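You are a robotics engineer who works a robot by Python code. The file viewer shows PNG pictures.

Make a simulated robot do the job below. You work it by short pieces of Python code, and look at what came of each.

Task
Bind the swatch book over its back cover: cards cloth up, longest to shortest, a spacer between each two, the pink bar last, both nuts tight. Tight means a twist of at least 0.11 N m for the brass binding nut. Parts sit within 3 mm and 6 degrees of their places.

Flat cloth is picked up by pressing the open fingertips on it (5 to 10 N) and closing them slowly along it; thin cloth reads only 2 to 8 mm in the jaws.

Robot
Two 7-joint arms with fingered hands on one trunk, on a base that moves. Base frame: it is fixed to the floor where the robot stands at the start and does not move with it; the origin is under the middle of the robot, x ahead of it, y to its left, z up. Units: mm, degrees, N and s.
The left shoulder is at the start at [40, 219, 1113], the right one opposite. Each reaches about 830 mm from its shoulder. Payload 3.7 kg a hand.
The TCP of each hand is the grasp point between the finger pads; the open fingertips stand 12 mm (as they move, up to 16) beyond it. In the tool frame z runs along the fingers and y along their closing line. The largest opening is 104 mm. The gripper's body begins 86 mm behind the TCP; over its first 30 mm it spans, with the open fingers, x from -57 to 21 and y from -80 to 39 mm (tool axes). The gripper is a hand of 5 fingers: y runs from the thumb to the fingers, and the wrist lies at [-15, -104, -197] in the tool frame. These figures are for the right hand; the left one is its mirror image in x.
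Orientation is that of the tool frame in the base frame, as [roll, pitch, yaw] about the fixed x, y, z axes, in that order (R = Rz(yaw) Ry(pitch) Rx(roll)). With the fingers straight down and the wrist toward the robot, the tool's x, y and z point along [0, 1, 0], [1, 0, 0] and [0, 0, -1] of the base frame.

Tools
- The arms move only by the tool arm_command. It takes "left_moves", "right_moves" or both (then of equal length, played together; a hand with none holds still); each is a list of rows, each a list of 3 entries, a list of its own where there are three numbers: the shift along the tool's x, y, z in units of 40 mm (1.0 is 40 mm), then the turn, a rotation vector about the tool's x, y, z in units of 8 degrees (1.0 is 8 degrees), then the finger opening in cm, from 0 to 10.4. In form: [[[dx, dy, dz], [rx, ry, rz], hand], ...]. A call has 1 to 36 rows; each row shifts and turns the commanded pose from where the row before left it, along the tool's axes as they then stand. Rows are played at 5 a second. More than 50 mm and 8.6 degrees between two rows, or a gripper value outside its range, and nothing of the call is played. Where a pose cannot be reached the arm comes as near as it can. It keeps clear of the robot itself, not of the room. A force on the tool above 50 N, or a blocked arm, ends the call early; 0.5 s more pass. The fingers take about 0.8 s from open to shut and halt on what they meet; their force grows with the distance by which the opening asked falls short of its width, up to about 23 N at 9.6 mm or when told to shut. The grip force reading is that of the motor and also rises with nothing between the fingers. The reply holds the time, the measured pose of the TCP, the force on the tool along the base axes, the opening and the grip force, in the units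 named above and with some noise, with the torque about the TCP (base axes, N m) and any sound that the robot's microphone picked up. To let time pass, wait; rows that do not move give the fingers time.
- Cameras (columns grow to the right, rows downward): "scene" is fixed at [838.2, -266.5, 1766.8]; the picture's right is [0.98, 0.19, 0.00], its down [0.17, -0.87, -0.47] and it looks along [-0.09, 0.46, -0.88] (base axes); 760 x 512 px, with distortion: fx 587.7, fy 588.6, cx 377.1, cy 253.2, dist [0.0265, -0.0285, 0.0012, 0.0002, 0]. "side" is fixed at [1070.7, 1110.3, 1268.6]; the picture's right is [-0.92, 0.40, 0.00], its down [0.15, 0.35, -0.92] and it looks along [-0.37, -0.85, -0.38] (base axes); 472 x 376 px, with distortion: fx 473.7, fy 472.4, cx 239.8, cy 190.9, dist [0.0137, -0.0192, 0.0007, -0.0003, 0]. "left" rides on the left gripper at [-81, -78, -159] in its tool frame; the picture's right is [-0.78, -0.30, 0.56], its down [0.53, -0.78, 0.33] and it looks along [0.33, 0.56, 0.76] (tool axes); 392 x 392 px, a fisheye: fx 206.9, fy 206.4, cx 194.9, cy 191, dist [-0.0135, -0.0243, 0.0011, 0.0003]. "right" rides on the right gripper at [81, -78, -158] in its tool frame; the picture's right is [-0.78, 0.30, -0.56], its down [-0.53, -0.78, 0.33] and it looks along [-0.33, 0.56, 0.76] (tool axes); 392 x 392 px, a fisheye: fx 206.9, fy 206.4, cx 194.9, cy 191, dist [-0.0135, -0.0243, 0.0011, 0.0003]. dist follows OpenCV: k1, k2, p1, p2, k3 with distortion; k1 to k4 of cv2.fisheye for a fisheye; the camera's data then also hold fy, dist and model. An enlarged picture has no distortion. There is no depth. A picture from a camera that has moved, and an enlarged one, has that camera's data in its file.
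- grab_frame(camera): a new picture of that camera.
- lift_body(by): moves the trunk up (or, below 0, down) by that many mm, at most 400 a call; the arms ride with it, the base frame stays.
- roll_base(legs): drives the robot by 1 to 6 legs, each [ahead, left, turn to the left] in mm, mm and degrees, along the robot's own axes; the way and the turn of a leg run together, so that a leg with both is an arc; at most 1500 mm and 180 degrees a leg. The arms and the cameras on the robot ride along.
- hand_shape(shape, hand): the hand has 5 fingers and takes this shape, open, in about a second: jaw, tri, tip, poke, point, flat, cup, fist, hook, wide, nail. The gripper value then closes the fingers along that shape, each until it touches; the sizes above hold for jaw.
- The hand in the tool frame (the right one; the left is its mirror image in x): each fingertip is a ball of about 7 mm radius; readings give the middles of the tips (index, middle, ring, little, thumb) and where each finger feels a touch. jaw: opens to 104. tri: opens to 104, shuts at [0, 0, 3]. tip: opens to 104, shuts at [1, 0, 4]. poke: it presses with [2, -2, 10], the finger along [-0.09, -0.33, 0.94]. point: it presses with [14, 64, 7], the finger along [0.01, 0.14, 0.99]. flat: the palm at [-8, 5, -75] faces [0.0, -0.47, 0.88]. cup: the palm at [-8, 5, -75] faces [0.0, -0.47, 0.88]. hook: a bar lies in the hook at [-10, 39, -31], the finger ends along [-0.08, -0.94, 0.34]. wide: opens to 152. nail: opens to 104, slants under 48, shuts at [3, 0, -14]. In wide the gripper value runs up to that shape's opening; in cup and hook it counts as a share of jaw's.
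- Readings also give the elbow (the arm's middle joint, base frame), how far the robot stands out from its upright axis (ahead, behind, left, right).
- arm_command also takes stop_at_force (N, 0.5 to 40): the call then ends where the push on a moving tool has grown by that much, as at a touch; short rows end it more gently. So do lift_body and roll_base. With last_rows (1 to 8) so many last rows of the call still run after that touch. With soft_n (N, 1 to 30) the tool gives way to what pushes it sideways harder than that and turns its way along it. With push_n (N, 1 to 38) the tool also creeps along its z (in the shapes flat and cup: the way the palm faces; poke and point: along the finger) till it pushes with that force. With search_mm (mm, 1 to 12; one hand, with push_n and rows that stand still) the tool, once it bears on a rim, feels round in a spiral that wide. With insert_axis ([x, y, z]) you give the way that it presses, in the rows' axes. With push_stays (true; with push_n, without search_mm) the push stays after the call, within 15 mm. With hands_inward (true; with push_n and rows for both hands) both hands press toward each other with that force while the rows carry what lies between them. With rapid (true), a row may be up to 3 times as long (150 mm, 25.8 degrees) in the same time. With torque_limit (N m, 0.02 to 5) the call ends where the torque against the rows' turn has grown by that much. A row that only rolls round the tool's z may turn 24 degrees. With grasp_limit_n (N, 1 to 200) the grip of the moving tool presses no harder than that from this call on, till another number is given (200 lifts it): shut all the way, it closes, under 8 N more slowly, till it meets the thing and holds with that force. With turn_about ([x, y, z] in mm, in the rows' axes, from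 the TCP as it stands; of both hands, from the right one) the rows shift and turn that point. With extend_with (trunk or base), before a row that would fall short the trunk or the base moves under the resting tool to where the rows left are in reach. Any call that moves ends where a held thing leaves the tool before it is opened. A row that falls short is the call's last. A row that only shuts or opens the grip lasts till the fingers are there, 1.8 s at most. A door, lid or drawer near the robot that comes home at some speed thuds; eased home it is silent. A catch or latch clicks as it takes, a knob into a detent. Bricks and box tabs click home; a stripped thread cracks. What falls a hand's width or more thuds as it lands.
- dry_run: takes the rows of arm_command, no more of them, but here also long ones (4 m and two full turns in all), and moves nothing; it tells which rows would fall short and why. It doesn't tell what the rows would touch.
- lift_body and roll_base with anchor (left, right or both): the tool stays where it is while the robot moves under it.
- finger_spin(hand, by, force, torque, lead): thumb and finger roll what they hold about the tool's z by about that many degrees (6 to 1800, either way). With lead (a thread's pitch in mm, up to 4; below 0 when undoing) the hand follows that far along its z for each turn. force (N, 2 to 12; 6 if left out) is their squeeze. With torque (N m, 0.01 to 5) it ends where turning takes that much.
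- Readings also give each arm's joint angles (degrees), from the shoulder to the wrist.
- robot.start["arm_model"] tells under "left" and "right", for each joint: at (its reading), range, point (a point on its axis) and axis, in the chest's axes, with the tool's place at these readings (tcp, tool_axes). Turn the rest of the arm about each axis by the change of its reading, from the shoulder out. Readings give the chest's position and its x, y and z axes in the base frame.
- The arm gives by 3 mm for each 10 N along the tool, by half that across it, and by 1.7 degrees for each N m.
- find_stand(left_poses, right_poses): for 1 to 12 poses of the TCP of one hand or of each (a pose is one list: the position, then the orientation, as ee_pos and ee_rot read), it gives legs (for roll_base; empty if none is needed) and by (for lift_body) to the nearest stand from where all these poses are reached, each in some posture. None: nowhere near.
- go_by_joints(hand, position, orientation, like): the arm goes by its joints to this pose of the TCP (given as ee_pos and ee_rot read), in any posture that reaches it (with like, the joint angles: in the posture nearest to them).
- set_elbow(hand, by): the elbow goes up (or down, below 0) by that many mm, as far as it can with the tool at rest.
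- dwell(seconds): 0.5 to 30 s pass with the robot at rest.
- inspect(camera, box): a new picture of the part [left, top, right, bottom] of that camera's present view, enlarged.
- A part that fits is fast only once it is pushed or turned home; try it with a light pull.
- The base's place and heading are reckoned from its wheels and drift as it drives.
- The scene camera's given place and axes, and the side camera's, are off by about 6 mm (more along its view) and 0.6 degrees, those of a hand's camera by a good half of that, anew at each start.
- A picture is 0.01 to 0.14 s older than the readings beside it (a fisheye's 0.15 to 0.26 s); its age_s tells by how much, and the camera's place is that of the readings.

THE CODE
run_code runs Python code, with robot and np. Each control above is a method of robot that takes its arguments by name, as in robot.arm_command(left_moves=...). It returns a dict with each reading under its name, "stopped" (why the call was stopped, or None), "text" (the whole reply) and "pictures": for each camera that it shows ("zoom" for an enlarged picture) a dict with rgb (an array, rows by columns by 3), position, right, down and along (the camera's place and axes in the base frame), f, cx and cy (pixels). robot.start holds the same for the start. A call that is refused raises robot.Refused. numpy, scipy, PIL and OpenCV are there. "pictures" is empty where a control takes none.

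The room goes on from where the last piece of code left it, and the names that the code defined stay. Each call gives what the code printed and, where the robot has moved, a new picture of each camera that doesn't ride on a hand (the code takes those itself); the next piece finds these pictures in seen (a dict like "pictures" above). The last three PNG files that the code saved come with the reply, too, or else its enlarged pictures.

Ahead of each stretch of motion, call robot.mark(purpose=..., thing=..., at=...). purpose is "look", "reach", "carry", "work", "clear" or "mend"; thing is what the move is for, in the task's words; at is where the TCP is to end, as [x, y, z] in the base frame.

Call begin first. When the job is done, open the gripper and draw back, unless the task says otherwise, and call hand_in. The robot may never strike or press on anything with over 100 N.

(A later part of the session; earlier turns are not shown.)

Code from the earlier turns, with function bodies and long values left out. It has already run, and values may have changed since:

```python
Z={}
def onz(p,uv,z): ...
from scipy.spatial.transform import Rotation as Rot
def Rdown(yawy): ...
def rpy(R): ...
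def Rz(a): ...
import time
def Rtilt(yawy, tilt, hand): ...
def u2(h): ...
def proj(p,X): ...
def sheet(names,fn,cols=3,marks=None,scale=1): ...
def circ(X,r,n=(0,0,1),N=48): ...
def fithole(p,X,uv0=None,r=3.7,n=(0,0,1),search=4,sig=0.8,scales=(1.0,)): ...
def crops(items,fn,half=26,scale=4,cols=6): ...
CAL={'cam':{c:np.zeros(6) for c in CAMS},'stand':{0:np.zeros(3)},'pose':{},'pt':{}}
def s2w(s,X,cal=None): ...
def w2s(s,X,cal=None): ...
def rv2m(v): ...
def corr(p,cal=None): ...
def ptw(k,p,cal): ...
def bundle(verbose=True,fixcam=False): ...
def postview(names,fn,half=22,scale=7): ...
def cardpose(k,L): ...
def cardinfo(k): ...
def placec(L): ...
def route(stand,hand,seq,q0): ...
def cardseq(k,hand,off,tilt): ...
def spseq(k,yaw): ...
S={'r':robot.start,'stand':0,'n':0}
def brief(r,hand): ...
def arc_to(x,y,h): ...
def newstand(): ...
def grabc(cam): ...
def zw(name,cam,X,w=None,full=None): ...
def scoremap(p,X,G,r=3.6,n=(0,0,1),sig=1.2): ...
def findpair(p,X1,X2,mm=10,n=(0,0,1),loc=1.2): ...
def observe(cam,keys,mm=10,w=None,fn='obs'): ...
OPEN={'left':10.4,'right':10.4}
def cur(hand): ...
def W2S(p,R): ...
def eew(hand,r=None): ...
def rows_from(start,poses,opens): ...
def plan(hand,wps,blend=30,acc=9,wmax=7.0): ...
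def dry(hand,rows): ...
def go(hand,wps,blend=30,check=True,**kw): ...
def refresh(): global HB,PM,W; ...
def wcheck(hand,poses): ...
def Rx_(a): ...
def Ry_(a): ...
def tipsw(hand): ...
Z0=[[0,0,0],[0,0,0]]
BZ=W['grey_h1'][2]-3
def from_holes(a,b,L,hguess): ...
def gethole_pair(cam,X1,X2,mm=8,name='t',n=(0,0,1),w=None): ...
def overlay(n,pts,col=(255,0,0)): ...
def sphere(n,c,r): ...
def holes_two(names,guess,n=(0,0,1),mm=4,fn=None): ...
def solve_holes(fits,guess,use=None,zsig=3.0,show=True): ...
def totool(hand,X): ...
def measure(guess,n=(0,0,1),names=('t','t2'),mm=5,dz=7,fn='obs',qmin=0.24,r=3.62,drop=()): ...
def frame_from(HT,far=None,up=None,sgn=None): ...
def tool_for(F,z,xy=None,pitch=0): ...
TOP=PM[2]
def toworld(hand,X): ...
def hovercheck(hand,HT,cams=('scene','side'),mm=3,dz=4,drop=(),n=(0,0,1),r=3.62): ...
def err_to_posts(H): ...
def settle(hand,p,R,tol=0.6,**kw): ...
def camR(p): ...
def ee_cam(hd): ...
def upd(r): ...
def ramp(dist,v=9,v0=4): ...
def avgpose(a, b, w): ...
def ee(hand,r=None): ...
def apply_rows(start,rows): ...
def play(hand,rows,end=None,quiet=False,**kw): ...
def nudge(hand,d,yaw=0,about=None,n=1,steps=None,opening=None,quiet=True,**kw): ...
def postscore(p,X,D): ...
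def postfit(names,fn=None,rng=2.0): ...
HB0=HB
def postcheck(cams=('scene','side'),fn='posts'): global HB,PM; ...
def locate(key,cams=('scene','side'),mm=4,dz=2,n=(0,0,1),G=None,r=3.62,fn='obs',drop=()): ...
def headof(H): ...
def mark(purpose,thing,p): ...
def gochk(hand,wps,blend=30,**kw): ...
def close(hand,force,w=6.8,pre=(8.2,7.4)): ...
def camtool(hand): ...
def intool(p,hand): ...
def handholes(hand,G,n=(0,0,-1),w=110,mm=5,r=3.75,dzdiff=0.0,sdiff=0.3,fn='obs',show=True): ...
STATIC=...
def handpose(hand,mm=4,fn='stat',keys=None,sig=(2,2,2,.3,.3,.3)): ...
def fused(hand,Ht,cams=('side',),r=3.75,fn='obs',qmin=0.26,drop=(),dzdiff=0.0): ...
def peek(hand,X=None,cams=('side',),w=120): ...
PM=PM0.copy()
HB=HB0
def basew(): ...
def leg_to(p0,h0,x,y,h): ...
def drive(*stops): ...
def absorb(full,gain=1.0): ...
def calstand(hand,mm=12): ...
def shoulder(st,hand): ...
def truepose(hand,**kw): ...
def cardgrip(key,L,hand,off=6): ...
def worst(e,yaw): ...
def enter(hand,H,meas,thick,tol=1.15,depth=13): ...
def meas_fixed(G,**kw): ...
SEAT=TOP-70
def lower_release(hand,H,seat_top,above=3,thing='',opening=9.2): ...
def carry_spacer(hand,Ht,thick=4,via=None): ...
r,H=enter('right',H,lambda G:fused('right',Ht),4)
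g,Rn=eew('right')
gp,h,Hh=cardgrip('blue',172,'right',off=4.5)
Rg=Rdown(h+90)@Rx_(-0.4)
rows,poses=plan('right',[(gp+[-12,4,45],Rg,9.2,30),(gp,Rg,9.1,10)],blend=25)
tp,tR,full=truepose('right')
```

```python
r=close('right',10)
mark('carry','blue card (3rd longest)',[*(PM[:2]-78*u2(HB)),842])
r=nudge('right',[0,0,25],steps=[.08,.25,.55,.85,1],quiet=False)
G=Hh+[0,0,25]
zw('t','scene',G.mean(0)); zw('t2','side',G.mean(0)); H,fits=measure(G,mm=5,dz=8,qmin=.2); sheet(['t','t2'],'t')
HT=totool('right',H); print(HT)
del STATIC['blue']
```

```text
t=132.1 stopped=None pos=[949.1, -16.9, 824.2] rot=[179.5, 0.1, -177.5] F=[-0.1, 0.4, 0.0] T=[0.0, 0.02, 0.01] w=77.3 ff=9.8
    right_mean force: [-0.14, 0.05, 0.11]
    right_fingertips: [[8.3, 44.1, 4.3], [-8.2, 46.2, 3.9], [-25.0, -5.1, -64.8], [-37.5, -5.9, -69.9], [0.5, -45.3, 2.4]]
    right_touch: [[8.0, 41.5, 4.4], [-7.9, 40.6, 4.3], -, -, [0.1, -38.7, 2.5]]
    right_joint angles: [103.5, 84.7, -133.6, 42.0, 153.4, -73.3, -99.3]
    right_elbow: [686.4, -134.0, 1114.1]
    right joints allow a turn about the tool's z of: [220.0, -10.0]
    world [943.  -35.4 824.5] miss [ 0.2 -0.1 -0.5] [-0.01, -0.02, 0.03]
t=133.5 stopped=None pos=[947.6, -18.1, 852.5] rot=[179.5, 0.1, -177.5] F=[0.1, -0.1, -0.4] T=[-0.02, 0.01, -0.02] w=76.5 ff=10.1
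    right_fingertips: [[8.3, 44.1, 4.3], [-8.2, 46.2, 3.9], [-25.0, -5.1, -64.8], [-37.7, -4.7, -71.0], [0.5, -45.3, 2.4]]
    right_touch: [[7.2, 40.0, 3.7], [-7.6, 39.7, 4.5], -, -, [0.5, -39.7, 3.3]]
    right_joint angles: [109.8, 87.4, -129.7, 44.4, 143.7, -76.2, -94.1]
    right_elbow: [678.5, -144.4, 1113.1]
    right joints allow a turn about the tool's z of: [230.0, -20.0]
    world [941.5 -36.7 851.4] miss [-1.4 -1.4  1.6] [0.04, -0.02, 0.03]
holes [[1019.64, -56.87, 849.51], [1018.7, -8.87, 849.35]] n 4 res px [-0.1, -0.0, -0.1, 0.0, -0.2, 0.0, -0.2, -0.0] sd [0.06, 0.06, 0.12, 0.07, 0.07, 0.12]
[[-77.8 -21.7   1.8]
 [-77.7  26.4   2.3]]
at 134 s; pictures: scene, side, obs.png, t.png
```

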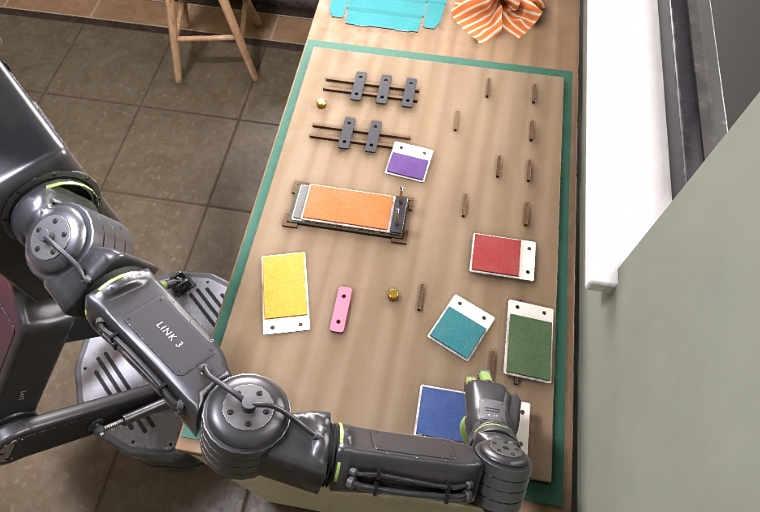

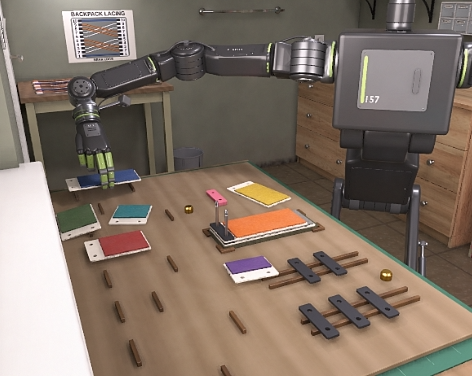

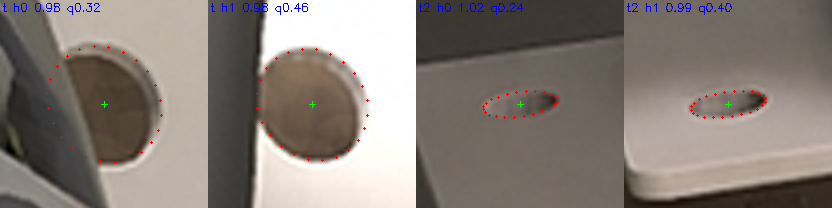

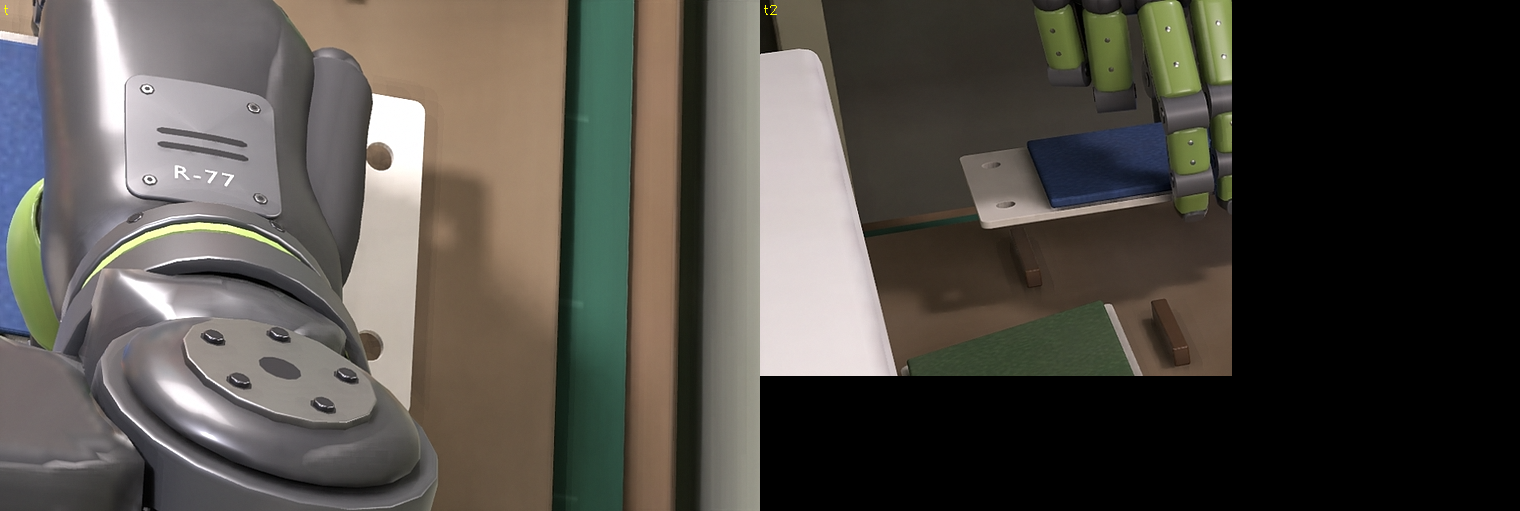

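```python
def carry_card(hand,HT,far,via=None,above=7):
    F=frame_from(HT,far=far); pT,RT=tool_for(F,TOP+3+above); print(pT,rpy(RT))
    g,Rn=eew(hand); d=pT-g; d[2]=0; d/=np.linalg.norm(d)
    wps=(via or [(np.r_[(g+d*75)[:2],915],Rn,None,22)])+[(pT-d*25+[0,0,14],RT,None,28),(pT,RT,None,6)]
    return gochk(hand,wps,blend=30)
r=carry_card('right',HT,[0,2.3,2.2])
H,fits=hovercheck('right',HT,mm=6,dz=8); e,yaw=err_to_posts(H); print(totool('right',H))
```

```text
[690.9 314.4 901.7] [ 179.4   -0.1 -178.9]
wrist dist 358..574 ik err 0.1 qmin [  65.   72. -108.   48.   83.  -76.  -91.] qmax [ 93.  98. -64. 116. 139. -55.   2.]
t=139.4 stopped=None pos=[689.2, 325.5, 903.3] rot=[179.2, -0.2, -177.7] F=[-0.3, 0.7, -0.4] T=[0.0, 0.01, 0.0] w=76.4 ff=10.7
    right_fingertips: [[8.3, 44.1, 4.3], [-7.2, 45.0, 3.8], [-25.0, -5.1, -64.8], [-37.7, -4.7, -71.0], [0.5, -45.3, 2.4]]
    right_touch: [[7.4, 40.1, 3.9], [-7.7, 40.3, 3.5], -, -, [0.6, -39.1, 3.4]]
    right_joint angles: [108.7, 73.0, -114.3, 116.0, 90.4, -44.0, 2.9]
    right_elbow: [711.9, -73.5, 1138.4]
    right joints allow a turn about the tool's z of: [150.0, -180.0]
    world [690.9 314.2 902.9] miss [ 0.  -0.2  1.2] [0.16, 0.21, -0.16]
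holes [[768.85, 293.77, 901.17], [768.08, 341.75, 901.45]] n 4 res px [0.0, 0.1, 0.2, 0.0, 0.1, -0.0, 0.2, -0.0] sd [0.07, 0.08, 0.09, 0.07, 0.08, 0.09]
holes minus posts: dx -0.10 dy -0.52 dz 11.76 yaw -0.22, height diff 0.27
[[-77.6 -21.7   1. ]
 [-77.7  26.2   1.4]]
at 139 s; pictures: scene, side, obs.png, t.png
```

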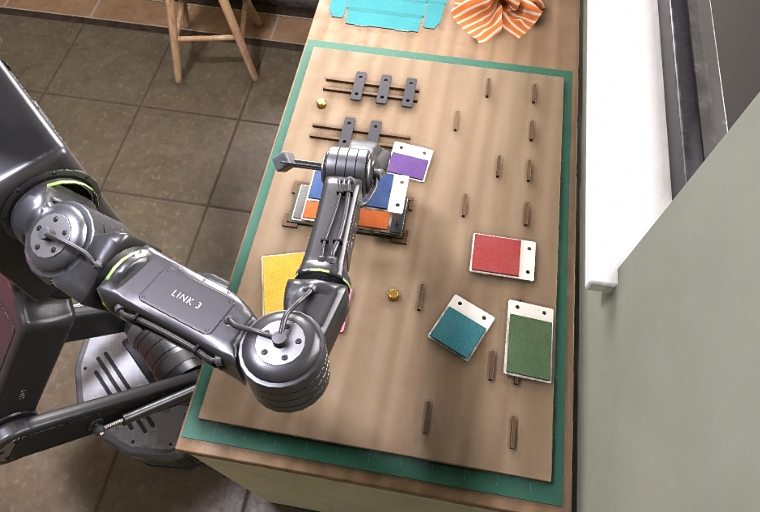

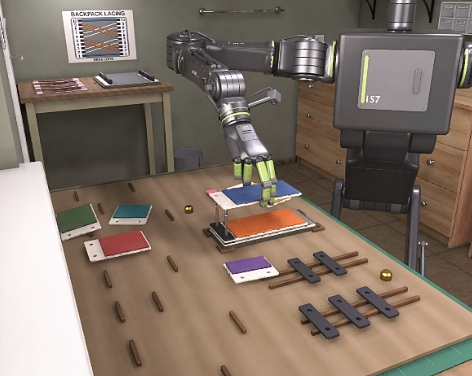

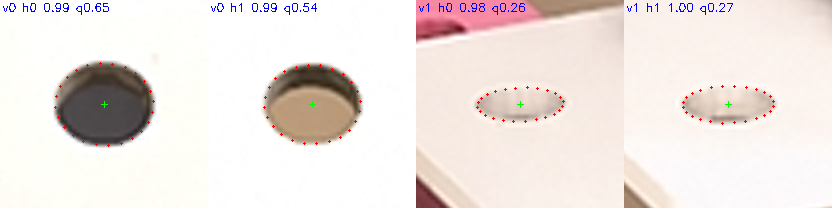

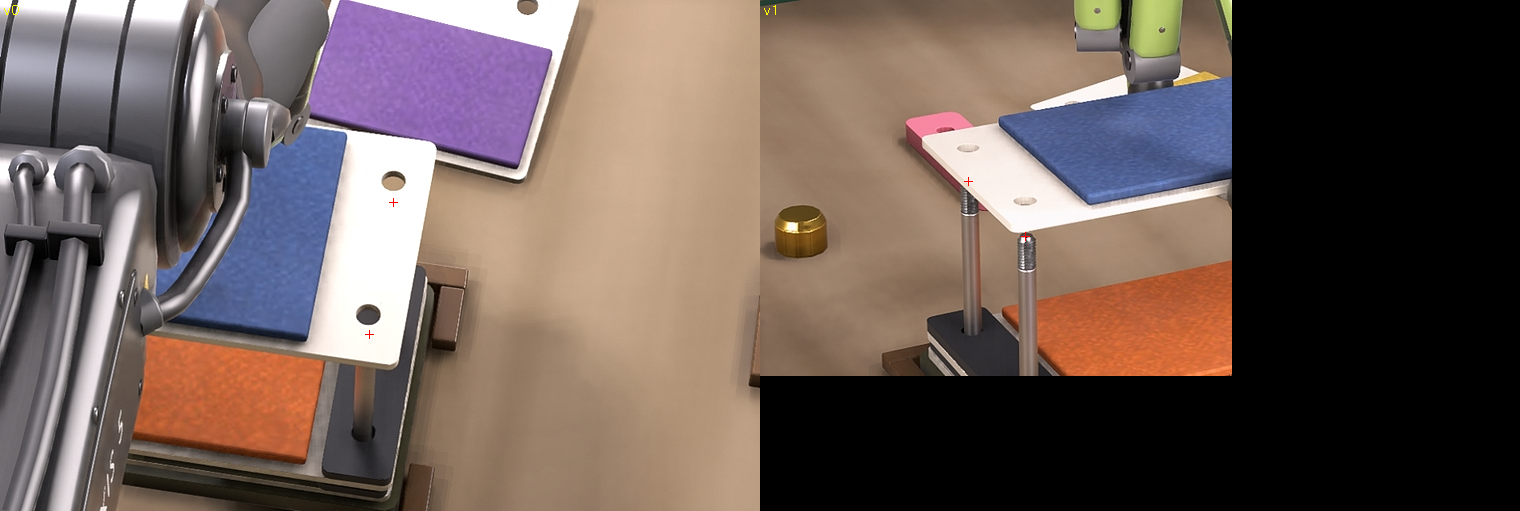

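```python
r,H=enter('right',H,meas_fixed,3)
def entered_pic(H):
    zw('v0','scene',H.mean(0)); zw('v1','side',H.mean(0)-[30,0,0]); sheet(['v0','v1'],'t',marks={n:list(proj(corr(Z[n]),H)) for n in('v0','v1')}); print(H)
entered_pic(H)
```

```text
holes minus posts: dx -0.10 dy -0.52 dz 11.76 yaw -0.22, height diff 0.27
holes [[768.22, 293.02, 893.29], [767.48, 341.01, 893.54]] n 4 res px [0.1, 0.1, 0.2, 0.1, 0.1, -0.1, 0.2, -0.0] sd [0.07, 0.08, 0.09, 0.07, 0.08, 0.09]
holes minus posts: dx -0.71 dy -1.27 dz 3.86 yaw -0.26, height diff 0.25
holes [[768.61, 293.63, 893.32], [767.84, 341.64, 893.56]] n 4 res px [-0.2, -0.1, -0.2, -0.1, -0.2, 0.1, -0.2, 0.0] sd [0.07, 0.08, 0.09, 0.07, 0.08, 0.09]
holes minus posts: dx -0.34 dy -0.65 dz 3.89 yaw -0.23, height diff 0.24
t=142.1 stopped=None pos=[687.8, 326.2, 882.2] rot=[179.3, -0.3, -177.7] F=[0.1, -1.3, 0.7] T=[0.0, 0.02, 0.01] w=76.4 ff=10.1
    right_fingertips: [[8.3, 44.1, 4.3], [-7.2, 45.0, 3.8], [-25.0, -5.1, -64.8], [-37.7, -4.7, -71.0], [0.5, -45.3, 2.4]]
    right_touch: [[7.7, 40.4, 3.6], [-7.6, 40.0, 4.6], -, -, [-0.4, -38.7, 2.9]]
    right_joint angles: [105.8, 72.6, -115.2, 115.6, 87.9, -41.0, 3.4]
    right_elbow: [711.1, -71.2, 1137.8]
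    right joints allow a turn about the tool's z of: [150.0, -180.0]
    world [690.2 314.4 881.8] miss [-1.1 -1.1  0.7] [0.05, 0.14, -0.16]
[[768.8 294.  879.4]
 [768.  342.  879.7]]
at 142 s; pictures: scene, side, obs.png, t.png
```

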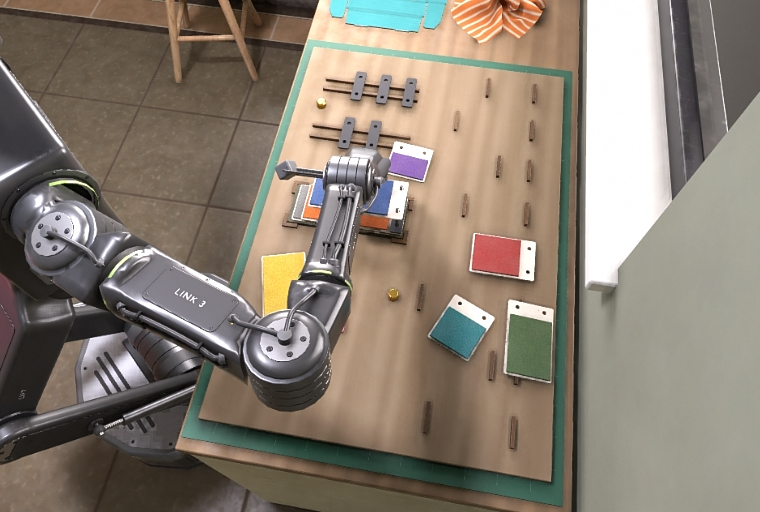

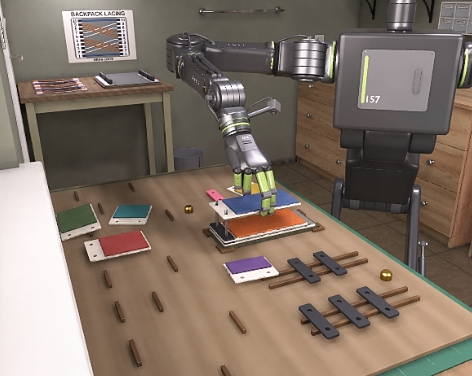

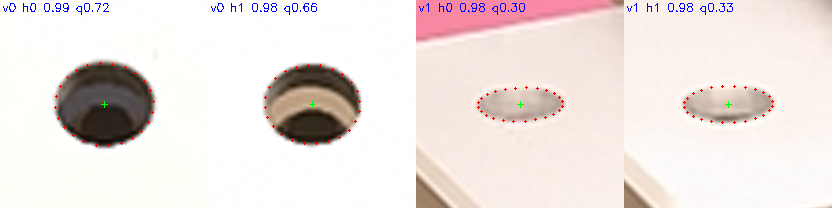

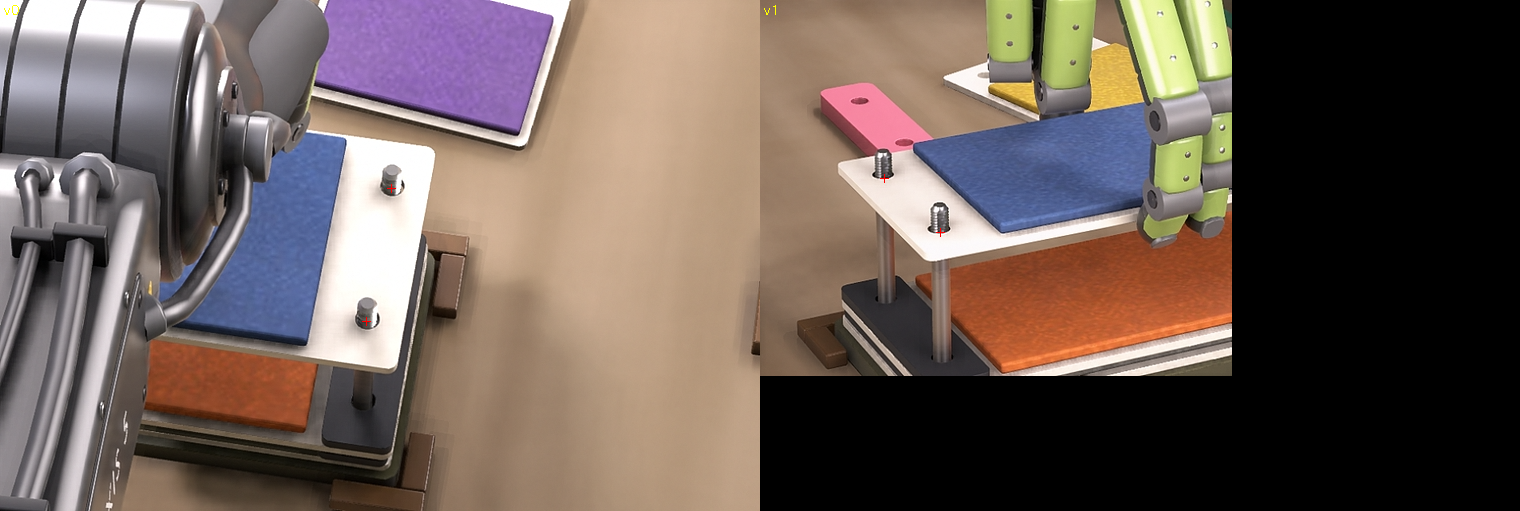

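```python
lower_release('right',H+[0,0,1],SEAT+17,above=2,thing='blue card (3rd longest)')
def reach_spacer(hand,key,thing,zup=880,thick=4,via=None,hover=8):
    H=STATIC[key][::-1]; c=H.mean(0); sgn=1 if hand=='right' else -1; Rg=Rdown(headof(H)+90*sgn)@Rx_(-0.4); zg=c[2]-thick/2+3.9; aim=np.r_[c[:2],zg]-Rg[:,1]*1.0
    mark('reach',thing,aim); g,Rn=eew(hand); d=aim-g; d[2]=0; d/=np.linalg.norm(d)
    wps=([(np.r_[(g+d*4)[:2],zup],Rn,9.2,18)] if g[2]<zup-5 else [])+(via or [])+[(aim-d*15+[0,0,40],Rg,9.1,32),(aim+[0,0,hover],Rg,9.1,10)]
    gochk(hand,wps,blend=25,quiet=True)
    Gt=totool(hand,H if hand=='right' else H[::-1]); Ht,f,q=handholes(hand,Gt,dzdiff=Gt[1,2]-Gt[0,2],sdiff=0.15,mm=6); print('by readings',Gt.tolist())
    return Ht,Gt
postcheck()
Ht,Gt=reach_spacer('right','B2','third spacer'); sheet(['hh'],'t',scale=1.5)
```

```text
t=144.7 stopped=None pos=[687.9, 326.0, 839.0] rot=[179.2, -0.2, -177.7] F=[-0.6, -0.3, -0.4] T=[0.01, 0.02, -0.02] w=76.4 ff=10.3
    right_fingertips: [[8.3, 44.1, 4.3], [-7.2, 45.0, 3.8], [-25.0, -5.1, -64.8], [-37.7, -4.7, -71.0], [0.5, -45.3, 2.4]]
    right_touch: [[8.7, 40.3, 3.5], [-8.5, 40.1, 4.1], -, -, [0.9, -39.7, 3.8]]
    right_joint angles: [102.4, 70.8, -119.8, 114.1, 83.2, -34.1, 5.2]
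    right_elbow: [714.8, -60.0, 1128.7]
    right joints allow a turn about the tool's z of: [150.0, -180.0]
    world [690.5 314.4 839.4] miss [-0.6 -1.   0.2] [0.07, 0.06, -0.07]
posts moved [[-0.3, -0.2], [-0.3, -0.3]]
wrist dist 363..451 ik err 0.0 qmin [  68.   37. -104.   92.   64.  -58.    4.] qmax [ 91.  73. -73. 115.  83. -40.  16.]
hand cam holes (tool) [[-0.97, -22.65, 10.2], [-1.16, 25.35, 10.45]] sd [0.31, 0.24, 0.6, 0.26, 0.26, 0.53]
by readings [[-0.9461863336162274, -23.572961261415415, 9.981636646143835], [-1.0525387783492377, 24.427776053325097, 10.231863686568335]]
at 150 s; pictures: scene, side, posts.png, obs.png, t.png
```

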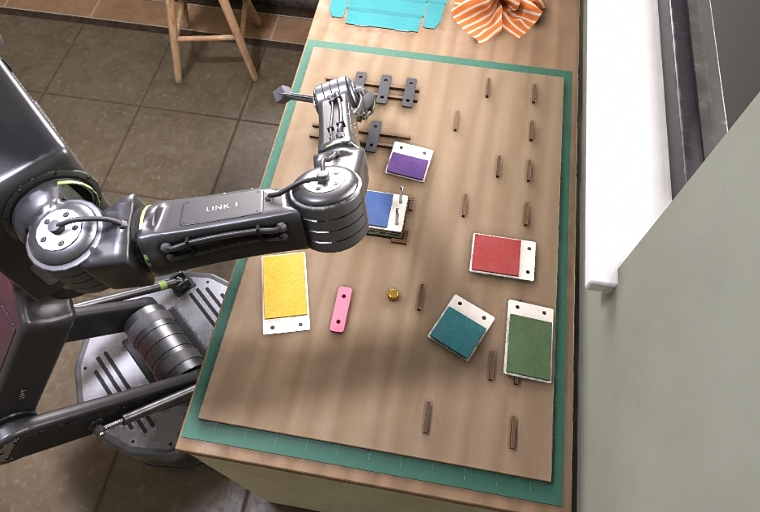

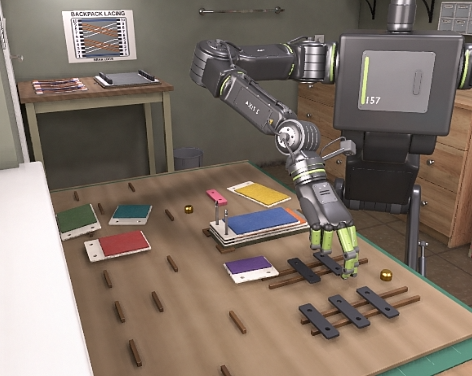

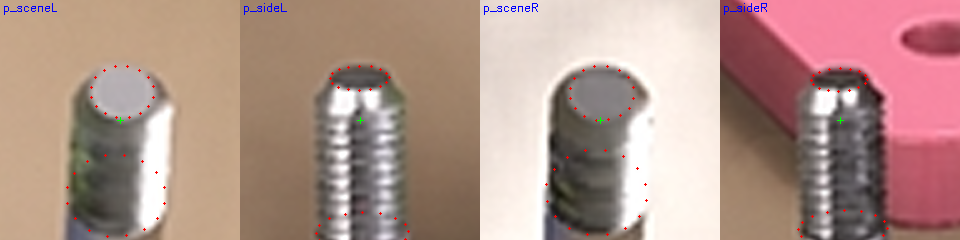

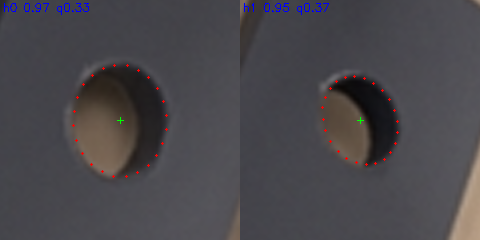

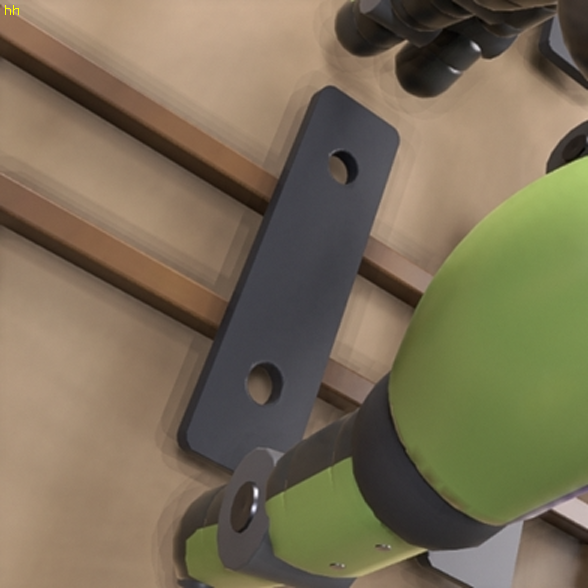

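```python
def take_spacer(hand,Ht,key,thing,seat,x0=-0.7,y0=2.0,ztop=2.3,thick=4,force=7):
    m=Ht.mean(0); dt=np.array([m[0]-x0,m[1]-y0,m[2]-ztop]); dt[:2]*=0.7; d=eew(hand)[1]@dt
    nudge(hand,d,steps=[.45,1],opening=8.9)
    close(hand,force,w=7.0,pre=(8.1,7.5))
    mark('carry',thing,[*PM[:2],seat+5])
    nudge(hand,[0,0,22],steps=[.1,.3,.65,1],quiet=False); STATIC.pop(key,None)
    return handholes(hand,[[x0,-21,ztop],[x0,27,ztop]])[0]
Ht=take_spacer('right',Ht,'B2','third spacer',SEAT+21)
assert abs(Ht[:,2].mean()-2.5)<2.5 and S['r']['right_finger_force']>4
r=carry_spacer('right',Ht)
H=fused('right',Ht)
r,H=enter('right',H,lambda G:fused('right',Ht),4)
peek('right')
```

```text
t=152.3 stopped=None pos=[623.6, 506.1, 825.8] rot=[179.7, 0.1, -177.6] F=[0.9, -0.6, -0.1] T=[0.03, 0.0, 0.01] w=79.3 ff=7.1
    right_mean force: [-0.16, -0.12, 0.02]
    right_fingertips: [[7.8, 44.9, 3.8], [-9.4, 43.9, 4.3], [-24.9, -7.0, -62.3], [-36.0, -7.2, -68.6], [0.1, -47.2, 4.2]]
    right_touch: [[8.9, 39.1, 3.2], [-6.3, 39.0, 4.2], -, -, [0.1, -41.0, 1.9]]
    right_joint angles: [95.8, 35.8, -114.4, 92.4, 77.3, -33.6, 26.1]
    right_elbow: [704.1, 131.0, 1131.2]
    right joints allow a turn about the tool's z of: [170.0, 0.0]
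    world [630.6 496.2 826.2] miss [0.1 1.  0.2] [-0.11, -0.0, 0.07]
t=153.6 stopped=None pos=[623.1, 505.9, 846.6] rot=[179.7, 0.1, -177.6] F=[0.2, 0.1, -0.6] T=[0.01, 0.04, 0.0] w=76.3 ff=7.2
    right_fingertips: [[8.6, 44.2, 4.4], [-9.2, 43.5, 4.3], [-25.1, -5.1, -66.2], [-37.5, -5.0, -71.3], [0.3, -46.7, 3.1]]
    right_touch: [[8.0, 39.3, 3.8], [-5.9, 38.0, 3.6], -, -, [0.0, -41.2, 1.9]]
    right_joint angles: [97.2, 36.3, -113.4, 93.4, 78.8, -35.4, 25.6]
    right_elbow: [708.6, 126.8, 1140.0]
    right joints allow a turn about the tool's z of: [170.0, 0.0]
    world [629.  496.1 847.1] miss [-1.5  0.7 -0.9] [-0.13, -0.05, 0.1]
hand cam holes (tool) [[1.26, -22.19, 2.24], [1.7, 25.81, 2.24]] sd [0.4, 0.31, 0.78, 0.29, 0.32, 0.57]
wrist dist 420..447 ik err 0.0 qmin [  67.   39. -102.   94.   75.  -60.  -14.] qmax [ 90.  69. -63. 101.  91. -42.  22.]
hand pose fix [-1.33, 2.09, 1.96, 0.0, -0.02, -0.09] n 12 ['A2', 'A3', 'A4', 'B3', 'purple', 'red'] rms 0.19
hand camera alone [[767.33, 295.24, 902.07], [766.41, 343.23, 901.96]] [('hh', 0), ('hh', 1), ('v0', 0)]
holes [[768.45, 295.24, 901.39], [766.38, 343.2, 902.01]] n 3 res px [2.0, 2.2, -0.0, 0.0, 3.7, 1.0] sd [0.07, 0.08, 0.09, 0.15, 0.13, 0.26]
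holes minus posts: dx -1.15 dy 1.04 dz 12.15 yaw 1.32, height diff 0.62
hand pose fix [1.48, 0.96, 3.08, 0.06, 0.0, -0.01] n 12 ['A2', 'A3', 'A4', 'B3', 'purple', 'red'] rms 0.36
hand camera alone [[770.19, 291.8, 894.29], [769.4, 339.8, 894.21]] [('hh', 0), ('hh', 1), ('v0', 0)]
holes [[770.15, 291.86, 894.2], [769.44, 339.85, 894.13]] n 3 res px [-0.2, -0.2, 0.0, -0.0, -0.4, -0.1] sd [0.07, 0.08, 0.09, 0.15, 0.13, 0.25]
holes minus posts: dx 1.22 dy -2.33 dz 4.61 yaw -0.30, height diff -0.07
hand pose fix [1.23, -1.28, -0.04, 0.04, 0.03, -0.1] n 12 ['A2', 'A3', 'A4', 'B3', 'purple', 'red'] rms 0.22
hand camera alone [[769.64, 291.82, 893.09], [768.99, 339.82, 892.97]] [('hh', 0), ('hh', 1), ('v0', 0)]
holes [[769.23, 291.74, 893.51], [768.93, 339.74, 893.09]] n 3 res px [-0.5, -0.6, -0.0, 0.0, -1.0, -0.3] sd [0.07, 0.08, 0.09, 0.15, 0.12, 0.25]
holes minus posts: dx 0.51 dy -2.44 dz 3.75 yaw -0.79, height diff -0.41
hand pose fix [1.85, -1.76, -0.16, -0.01, 0.02, -0.02] n 12 ['A2', 'A3', 'A4', 'B3', 'purple', 'red'] rms 0.26
hand camera alone [[768.75, 295.51, 892.24], [767.47, 343.49, 892.04]] [('hh', 0), ('hh', 1), ('v0', 0)]
holes [[768.38, 295.17, 893.18], [767.22, 343.15, 892.56]] n 3 res px [0.2, 0.2, -0.0, 0.0, 0.4, 0.1] sd [0.07, 0.08, 0.09, 0.15, 0.12, 0.25]
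holes minus posts: dx -0.77 dy 0.98 dz 3.31 yaw 0.24, height diff -0.62
hand pose fix [0.1, -0.97, 1.24, -0.02, 0.07, -0.1] n 12 ['A2', 'A3', 'A4', 'B3', 'purple', 'red'] rms 0.23
hand camera alone [[768.41, 295.26, 892.74], [767.17, 343.24, 892.58]] [('hh', 0), ('hh', 1), ('v0', 0)]
holes [[768.47, 294.86, 893.51], [766.87, 342.84, 893.19]] n 3 res px [1.2, 1.2, -0.0, 0.0, 2.1, 0.6] sd [0.07, 0.08, 0.09, 0.15, 0.13, 0.25]
holes minus posts: dx -0.90 dy 0.66 dz 3.80 yaw 0.77, height diff -0.32
not aligned
at 159 s; pictures: scene, side, stat.png, obs.png, t.png
```

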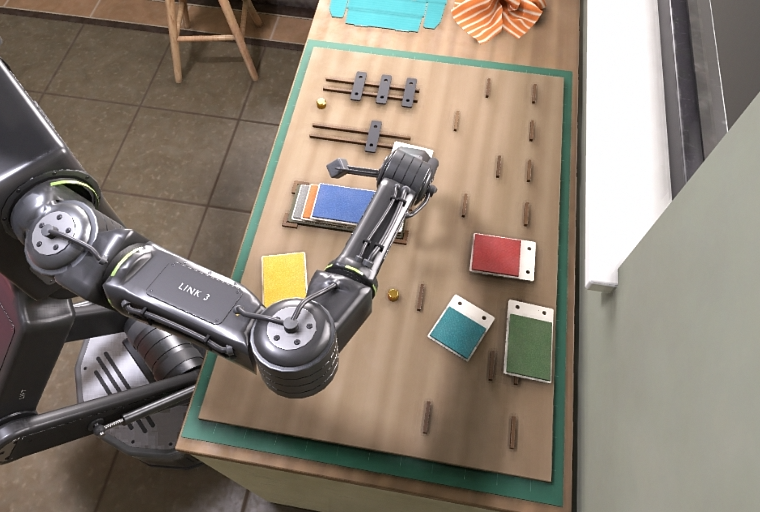

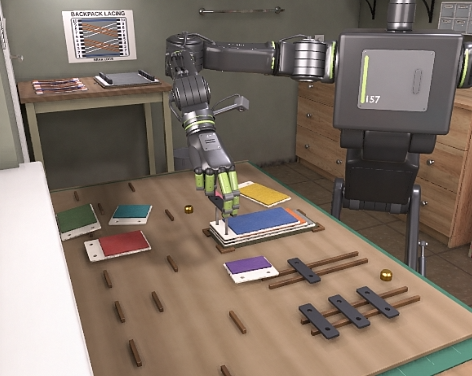

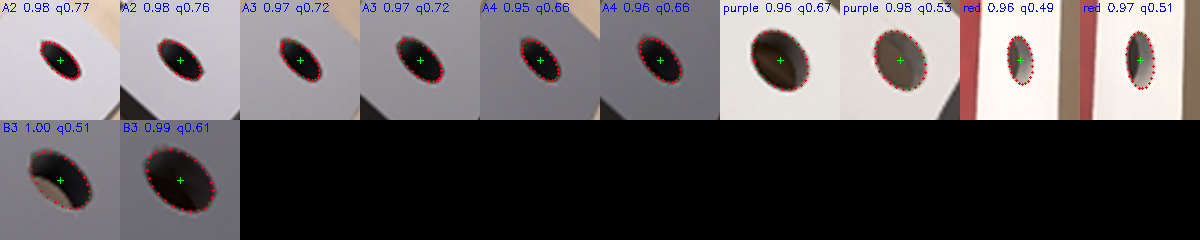

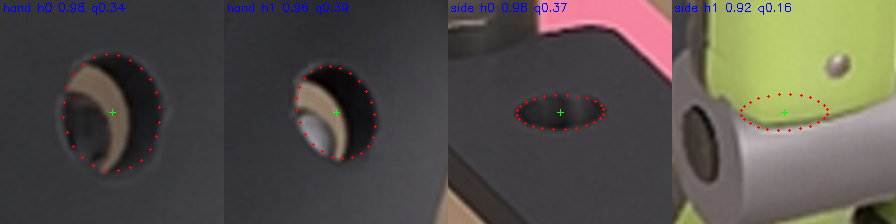

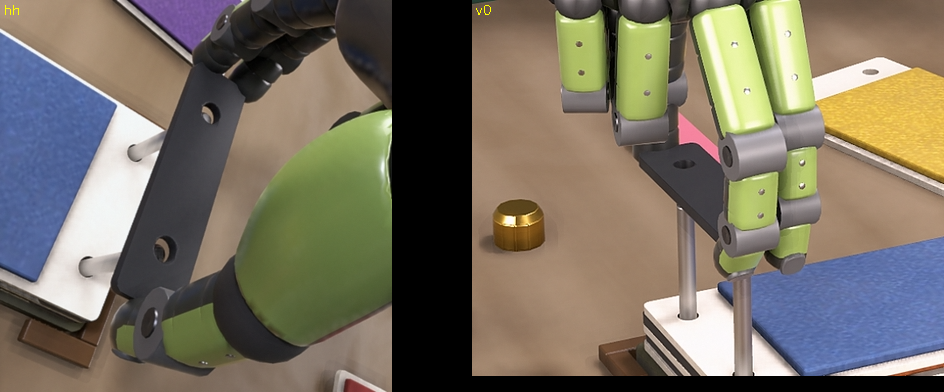

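```python
time.sleep(1.0); upd(S['r'])
for i in range(2):
    H=fused('right',Ht); e,yaw=err_to_posts(H); print(ee_cam('right')[0])
```

```text
hand pose fix [0.13, -0.97, 1.25, -0.02, 0.07, -0.1] n 12 ['A2', 'A3', 'A4', 'B3', 'purple', 'red'] rms 0.22
hand camera alone [[768.36, 295.11, 892.97], [767.07, 343.09, 892.8]] [('hh', 0), ('hh', 1), ('v0', 0)]
holes [[768.51, 294.79, 893.52], [766.83, 342.76, 893.29]] n 3 res px [1.1, 1.2, -0.0, 0.0, 2.1, 0.6] sd [0.07, 0.08, 0.09, 0.15, 0.13, 0.25]
holes minus posts: dx -0.90 dy 0.59 dz 3.85 yaw 0.86, height diff -0.22
[766.4 332.  894.8]
hand pose fix [0.13, -0.98, 1.24, -0.02, 0.07, -0.1] n 12 ['A2', 'A3', 'A4', 'B3', 'purple', 'red'] rms 0.22
hand camera alone [[768.34, 295.09, 893.0], [767.06, 343.07, 892.83]] [('hh', 0), ('hh', 1), ('v0', 0)]
holes [[768.51, 294.78, 893.52], [766.82, 342.75, 893.31]] n 3 res px [1.1, 1.2, -0.0, 0.0, 2.0, 0.6] sd [0.07, 0.08, 0.09, 0.15, 0.13, 0.25]
holes minus posts: dx -0.90 dy 0.58 dz 3.86 yaw 0.87, height diff -0.21
[766.4 332.  894.8]
at 159 s; pictures: stat.png, obs.png, t.png
```

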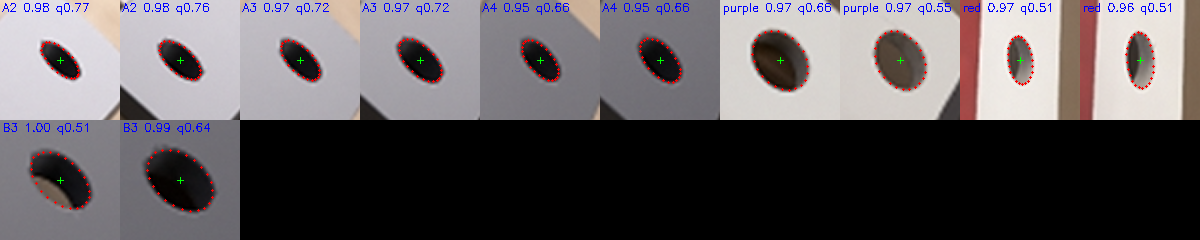

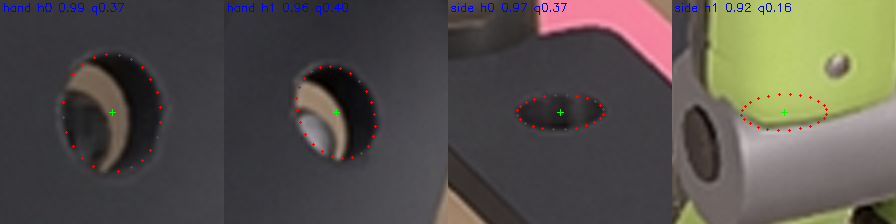

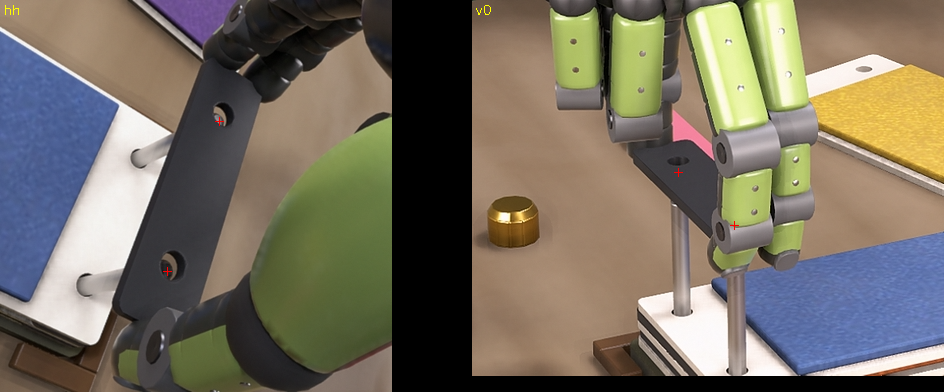

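```python
def nudge(hand,d,yaw=0,about=None,n=1,steps=None,opening=None,quiet=True,rest=0,**kw):
    p,R=cur(hand); Rs=Rz(-CAL['stand'][S['stand']][2]); d=Rs@np.array(d,float); Ry=Rz(yaw); sh=np.zeros(3)
    if yaw and about is not None:
        a=w2s(S['stand'],about); sh=Ry@(p-a)+a-p
    zs=list(steps if steps is not None else [(i+1)/n for i in range(n)]); zs+=[zs[-1]]*rest
    ps=[(p+sh+[d[0],d[1],d[2]*f],Ry@R) for f in zs]
    return play(hand,rows_from((p,R),ps,[OPEN[hand] if opening is None else opening]*len(ps)),None,quiet=quiet,**kw)
def gochk(hand,wps,blend=30,rest=2,**kw):
    rows,poses=plan(hand,wps,blend); ok=wcheck(hand,poses)
    if not ok: raise RuntimeError('path fails the arm model')
    return play(hand,rows+[Z0+[rows[-1][2]]]*rest,**kw)
def enter(hand,H,meas,thick,tol=1.25,depth=13):
    e,yaw=err_to_posts(H)
    for i in range(3):
        gap=e[2]-thick
        if gap<4.0 and worst(e,yaw)<tol: break
        g=0.85 if worst(e,yaw)>2 else 0.7; dz=max(0,gap-2.5)
        nudge(hand,[-e[0]*g,-e[1]*g,-dz],-yaw*g*(abs(yaw)>.4),H.mean(0),steps=[.5,1] if gap>4 else [1],rest=2)
        H=meas(H-[e[0]*g,e[1]*g,dz]); e,yaw=err_to_posts(H)
    else:
        if worst(e,yaw)>tol: print('not aligned'); return None,H
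    dz=e[2]-thick+depth
    r=nudge(hand,[-e[0]*.5,-e[1]*.5,-dz],0,steps=[.12,.27,.47,.72,1],stop_at_force=3,quiet=False)
    return r,H-[e[0]*.5,e[1]*.5,dz]
r=nudge('right',[0.5,-0.3,-13],steps=[.12,.27,.47,.72,1],stop_at_force=3,quiet=False); H=H-[0,0,13]
peek('right')
```

```text
t=160.7 stopped=None pos=[768.8, 330.4, 883.9] rot=[-179.9, -0.1, -178.2] F=[0.4, -1.0, -0.6] T=[0.01, -0.03, 0.02] w=78.8 ff=7.1
    right_fingertips: [[9.2, 42.8, 5.6], [-8.2, 42.7, 4.3], [-25.0, -3.7, -65.4], [-37.5, -5.0, -71.3], [0.3, -46.7, 3.1]]
    right_touch: [[8.7, 37.7, 4.2], [-6.4, 37.3, 4.2], -, -, [-0.2, -42.2, 2.9]]
    right_joint angles: [102.4, 69.9, -111.4, 98.2, 103.2, -44.0, -17.0]
    right_elbow: [712.9, -54.6, 1132.5]
    right joints allow a turn about the tool's z of: [180.0, -150.0]
    world [771.  317.5 883.9] miss [ 0.8 -0.9  1.5] [-0.09, 0.14, -0.17]
at 161 s; pictures: scene, side, t.png
```

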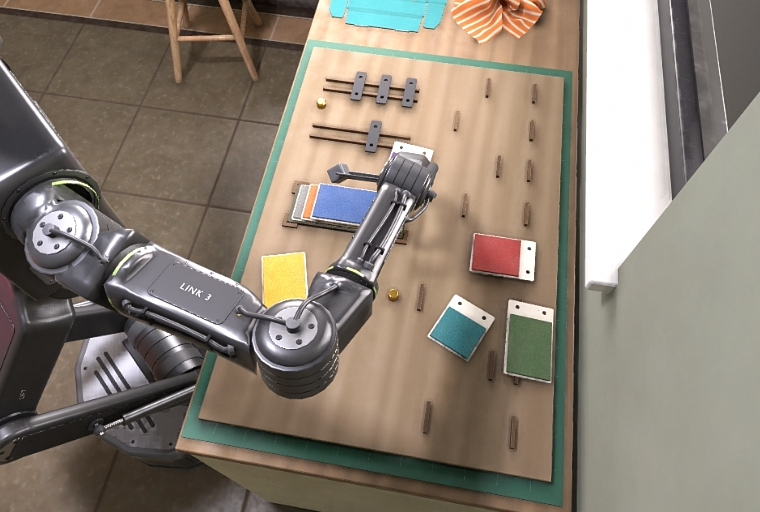

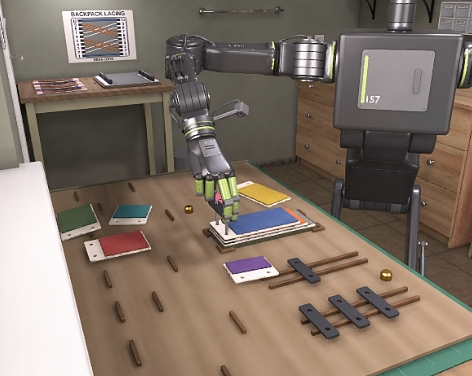

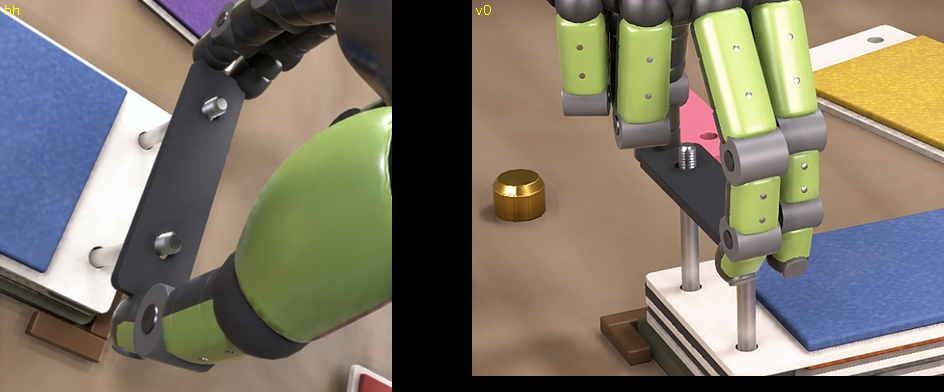

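```python
lower_release('right',H,SEAT+21,above=2.5,thing='third spacer')
g,Rn=eew('right')
r=gochk('right',[(np.r_[g[:2],915],Rn,9.4,25)],quiet=True,rest=0)
zw('v0','side',[*PM[:2],850]); zw('v1','right',[*PM[:2],840],w=100); sheet(['v0','v1'],'t2')
CORNER=onz(corr(Z['e_s2']),(239,186),BZ); print(CORNER)
yp,yh,Hh=cardgrip('yel',153,'right',off=4.5); print(yp,yh)
hC=HB0-135; cC=CORNER[:2]-22*u2(hC); print(cC,hC)
for st in [(150,250,0,1113),(160,230,5,1113)]:
    print(st)
    seq=[('start',[654,-65,915],Rdown(40)),('over',[*yp[:2],860],Rdown(yh+90)),('pinch',[*yp[:2],823],Rdown(yh+90)),('mid',[570,20,823],Rdown(yh+60)),('corner',[*cC,818],Rdown(hC+90)),('up',[*cC,880],Rdown(hC+90)),('turn',[620,120,915],Rdown(30)),('over',[700,316,905],Rdown(91)),('set',[700,316,848],Rdown(91))]
    route(st,'right',seq,S['r']['right_joint angles'])
    seq=[('up',[627,626,880],Rdown(-89)),('A2',[627,626,826],Rdown(-89)),('over',[769,318,905],Rdown(-89)),('set',[769,318,850],Rdown(-89))]
    route(st,'left',seq,S['r']['left_joint angles'])
```

```text
t=163.0 stopped=None pos=[767.8, 331.8, 845.0] rot=[-179.9, -0.1, -178.2] F=[-1.3, -0.3, -0.1] T=[0.0, 0.03, -0.06] w=76.6 ff=6.8
    right_fingertips: [[8.6, 43.9, 5.1], [-8.4, 42.9, 4.0], [-25.0, -3.7, -65.4], [-37.5, -5.0, -71.3], [0.3, -46.7, 3.1]]
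    right_touch: [[8.2, 38.7, 3.4], [-7.1, 37.8, 3.8], -, -, [0.4, -40.6, 2.6]]
    right_joint angles: [97.2, 68.8, -112.0, 96.9, 102.1, -38.8, -18.3]
    right_elbow: [719.2, -46.4, 1121.4]
    right joints allow a turn about the tool's z of: [180.0, -150.0]
    world [770.5 317.9 845.7] miss [ 0.1 -0.3  0.4] [-0.09, 0.12, -0.12]
wrist dist 430..434 ik err 0.0 qmin [ 80.  70. -99.  97.  95. -58. -17.] qmax [ 88.  71. -77.  98.  98. -44. -14.]
[ 518.4 -105.6  812.1]
[596.2 135.4 817.5] -72.50563891767061
[533.6 -89.7] -133.85273985373732
(150, 250, 0, 1113)
   start 0 0 [ 90.  70. -90.  98.  99. -54. -15.] [ 315. -262. 1113.]
   over 0 0 [ 76.  47. -85. 124.  46. -72.  64.] [ 411. -190. 1058.]
   pinch 0 0 [ 69.  47. -85. 122.  40. -70.  63.] [ 405. -187. 1031.]
   mid 0 0 [ 63.  61. -80. 131.  34. -83.  85.] [ 342. -238. 1039.]
   corner 0 0 [ 58.  73. -77. 132.  35. -92. 105.] [ 284. -268. 1058.]
   up 0 0 [ 68.  75. -75. 136.  46. -98. 101.] [ 284. -272. 1081.]
   turn 0 0 [ 80.  51. -78. 118.  64. -67.  40.] [ 401. -203. 1079.]
   over 0 0 [ 80.   6. -71.  55.  98. -73. -47.] [ 502.   15. 1064.]
   set 0 0 [ 74.   5. -70.  53.  94. -69. -51.] [ 495.   20. 1031.]
   up 0 0 [ 64.  60. -55.  70. 111. -92. -82.] [ 348.  735. 1049.]
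   A2 0 0 [ 59.  59. -57.  67. 111. -87. -87.] [ 347.  731. 1032.]
   over 0 0 [ 82.  10. -63.  33.  99. -83. -69.] [ 502.  505. 1077.]
   set 0 0 [ 77.   8. -61.  30.  96. -80. -74.] [ 498.  497. 1050.]
(160, 230, 5, 1113)
   start 0 0 [ 91.  79. -91. 106.  96. -53.  -9.] [ 326. -285. 1114.]
   over 0 0 [ 75.  50. -85. 129.  44. -76.  70.] [ 447. -199. 1059.]
   pinch 0 0 [ 68.  50. -85. 127.  37. -74.  70.] [ 441. -197. 1033.]
   mid 0 0 [ 62.  65. -81. 136.  32. -87.  91.] [ 378. -251. 1043.]
   corner 0 0 [ 55.  78. -78. 139.  34. -95. 112.] [ 316. -285. 1068.]
   up 0 0 [  65.   80.  -73.  142.   46. -101.  107.] [ 312. -288. 1087.]
   turn 0 0 [ 78.  55. -77. 124.  61. -70.  46.] [ 432. -217. 1078.]
   over 0 0 [ 79.  13. -72.  65.  96. -70. -40.] [ 530.  -10. 1060.]
   set 0 0 [ 72.  12. -71.  63.  92. -67. -43.] [ 522.   -7. 1025.]
   up 0 0 [ 69.  54. -60.  63. 111. -94. -85.] [ 348.  713. 1053.]
   A2 0 0 [ 65.  53. -62.  61. 110. -89. -90.] [ 348.  708. 1034.]
   over 0 0 [ 83.   3. -64.  26. 100. -85. -75.] [ 495.  479. 1087.]
   set 0 0 [ 79.   1. -61.  21.  96. -82. -80.] [ 492.  466. 1062.]
at 166 s; pictures: scene, side, t1.png, t2.png
```

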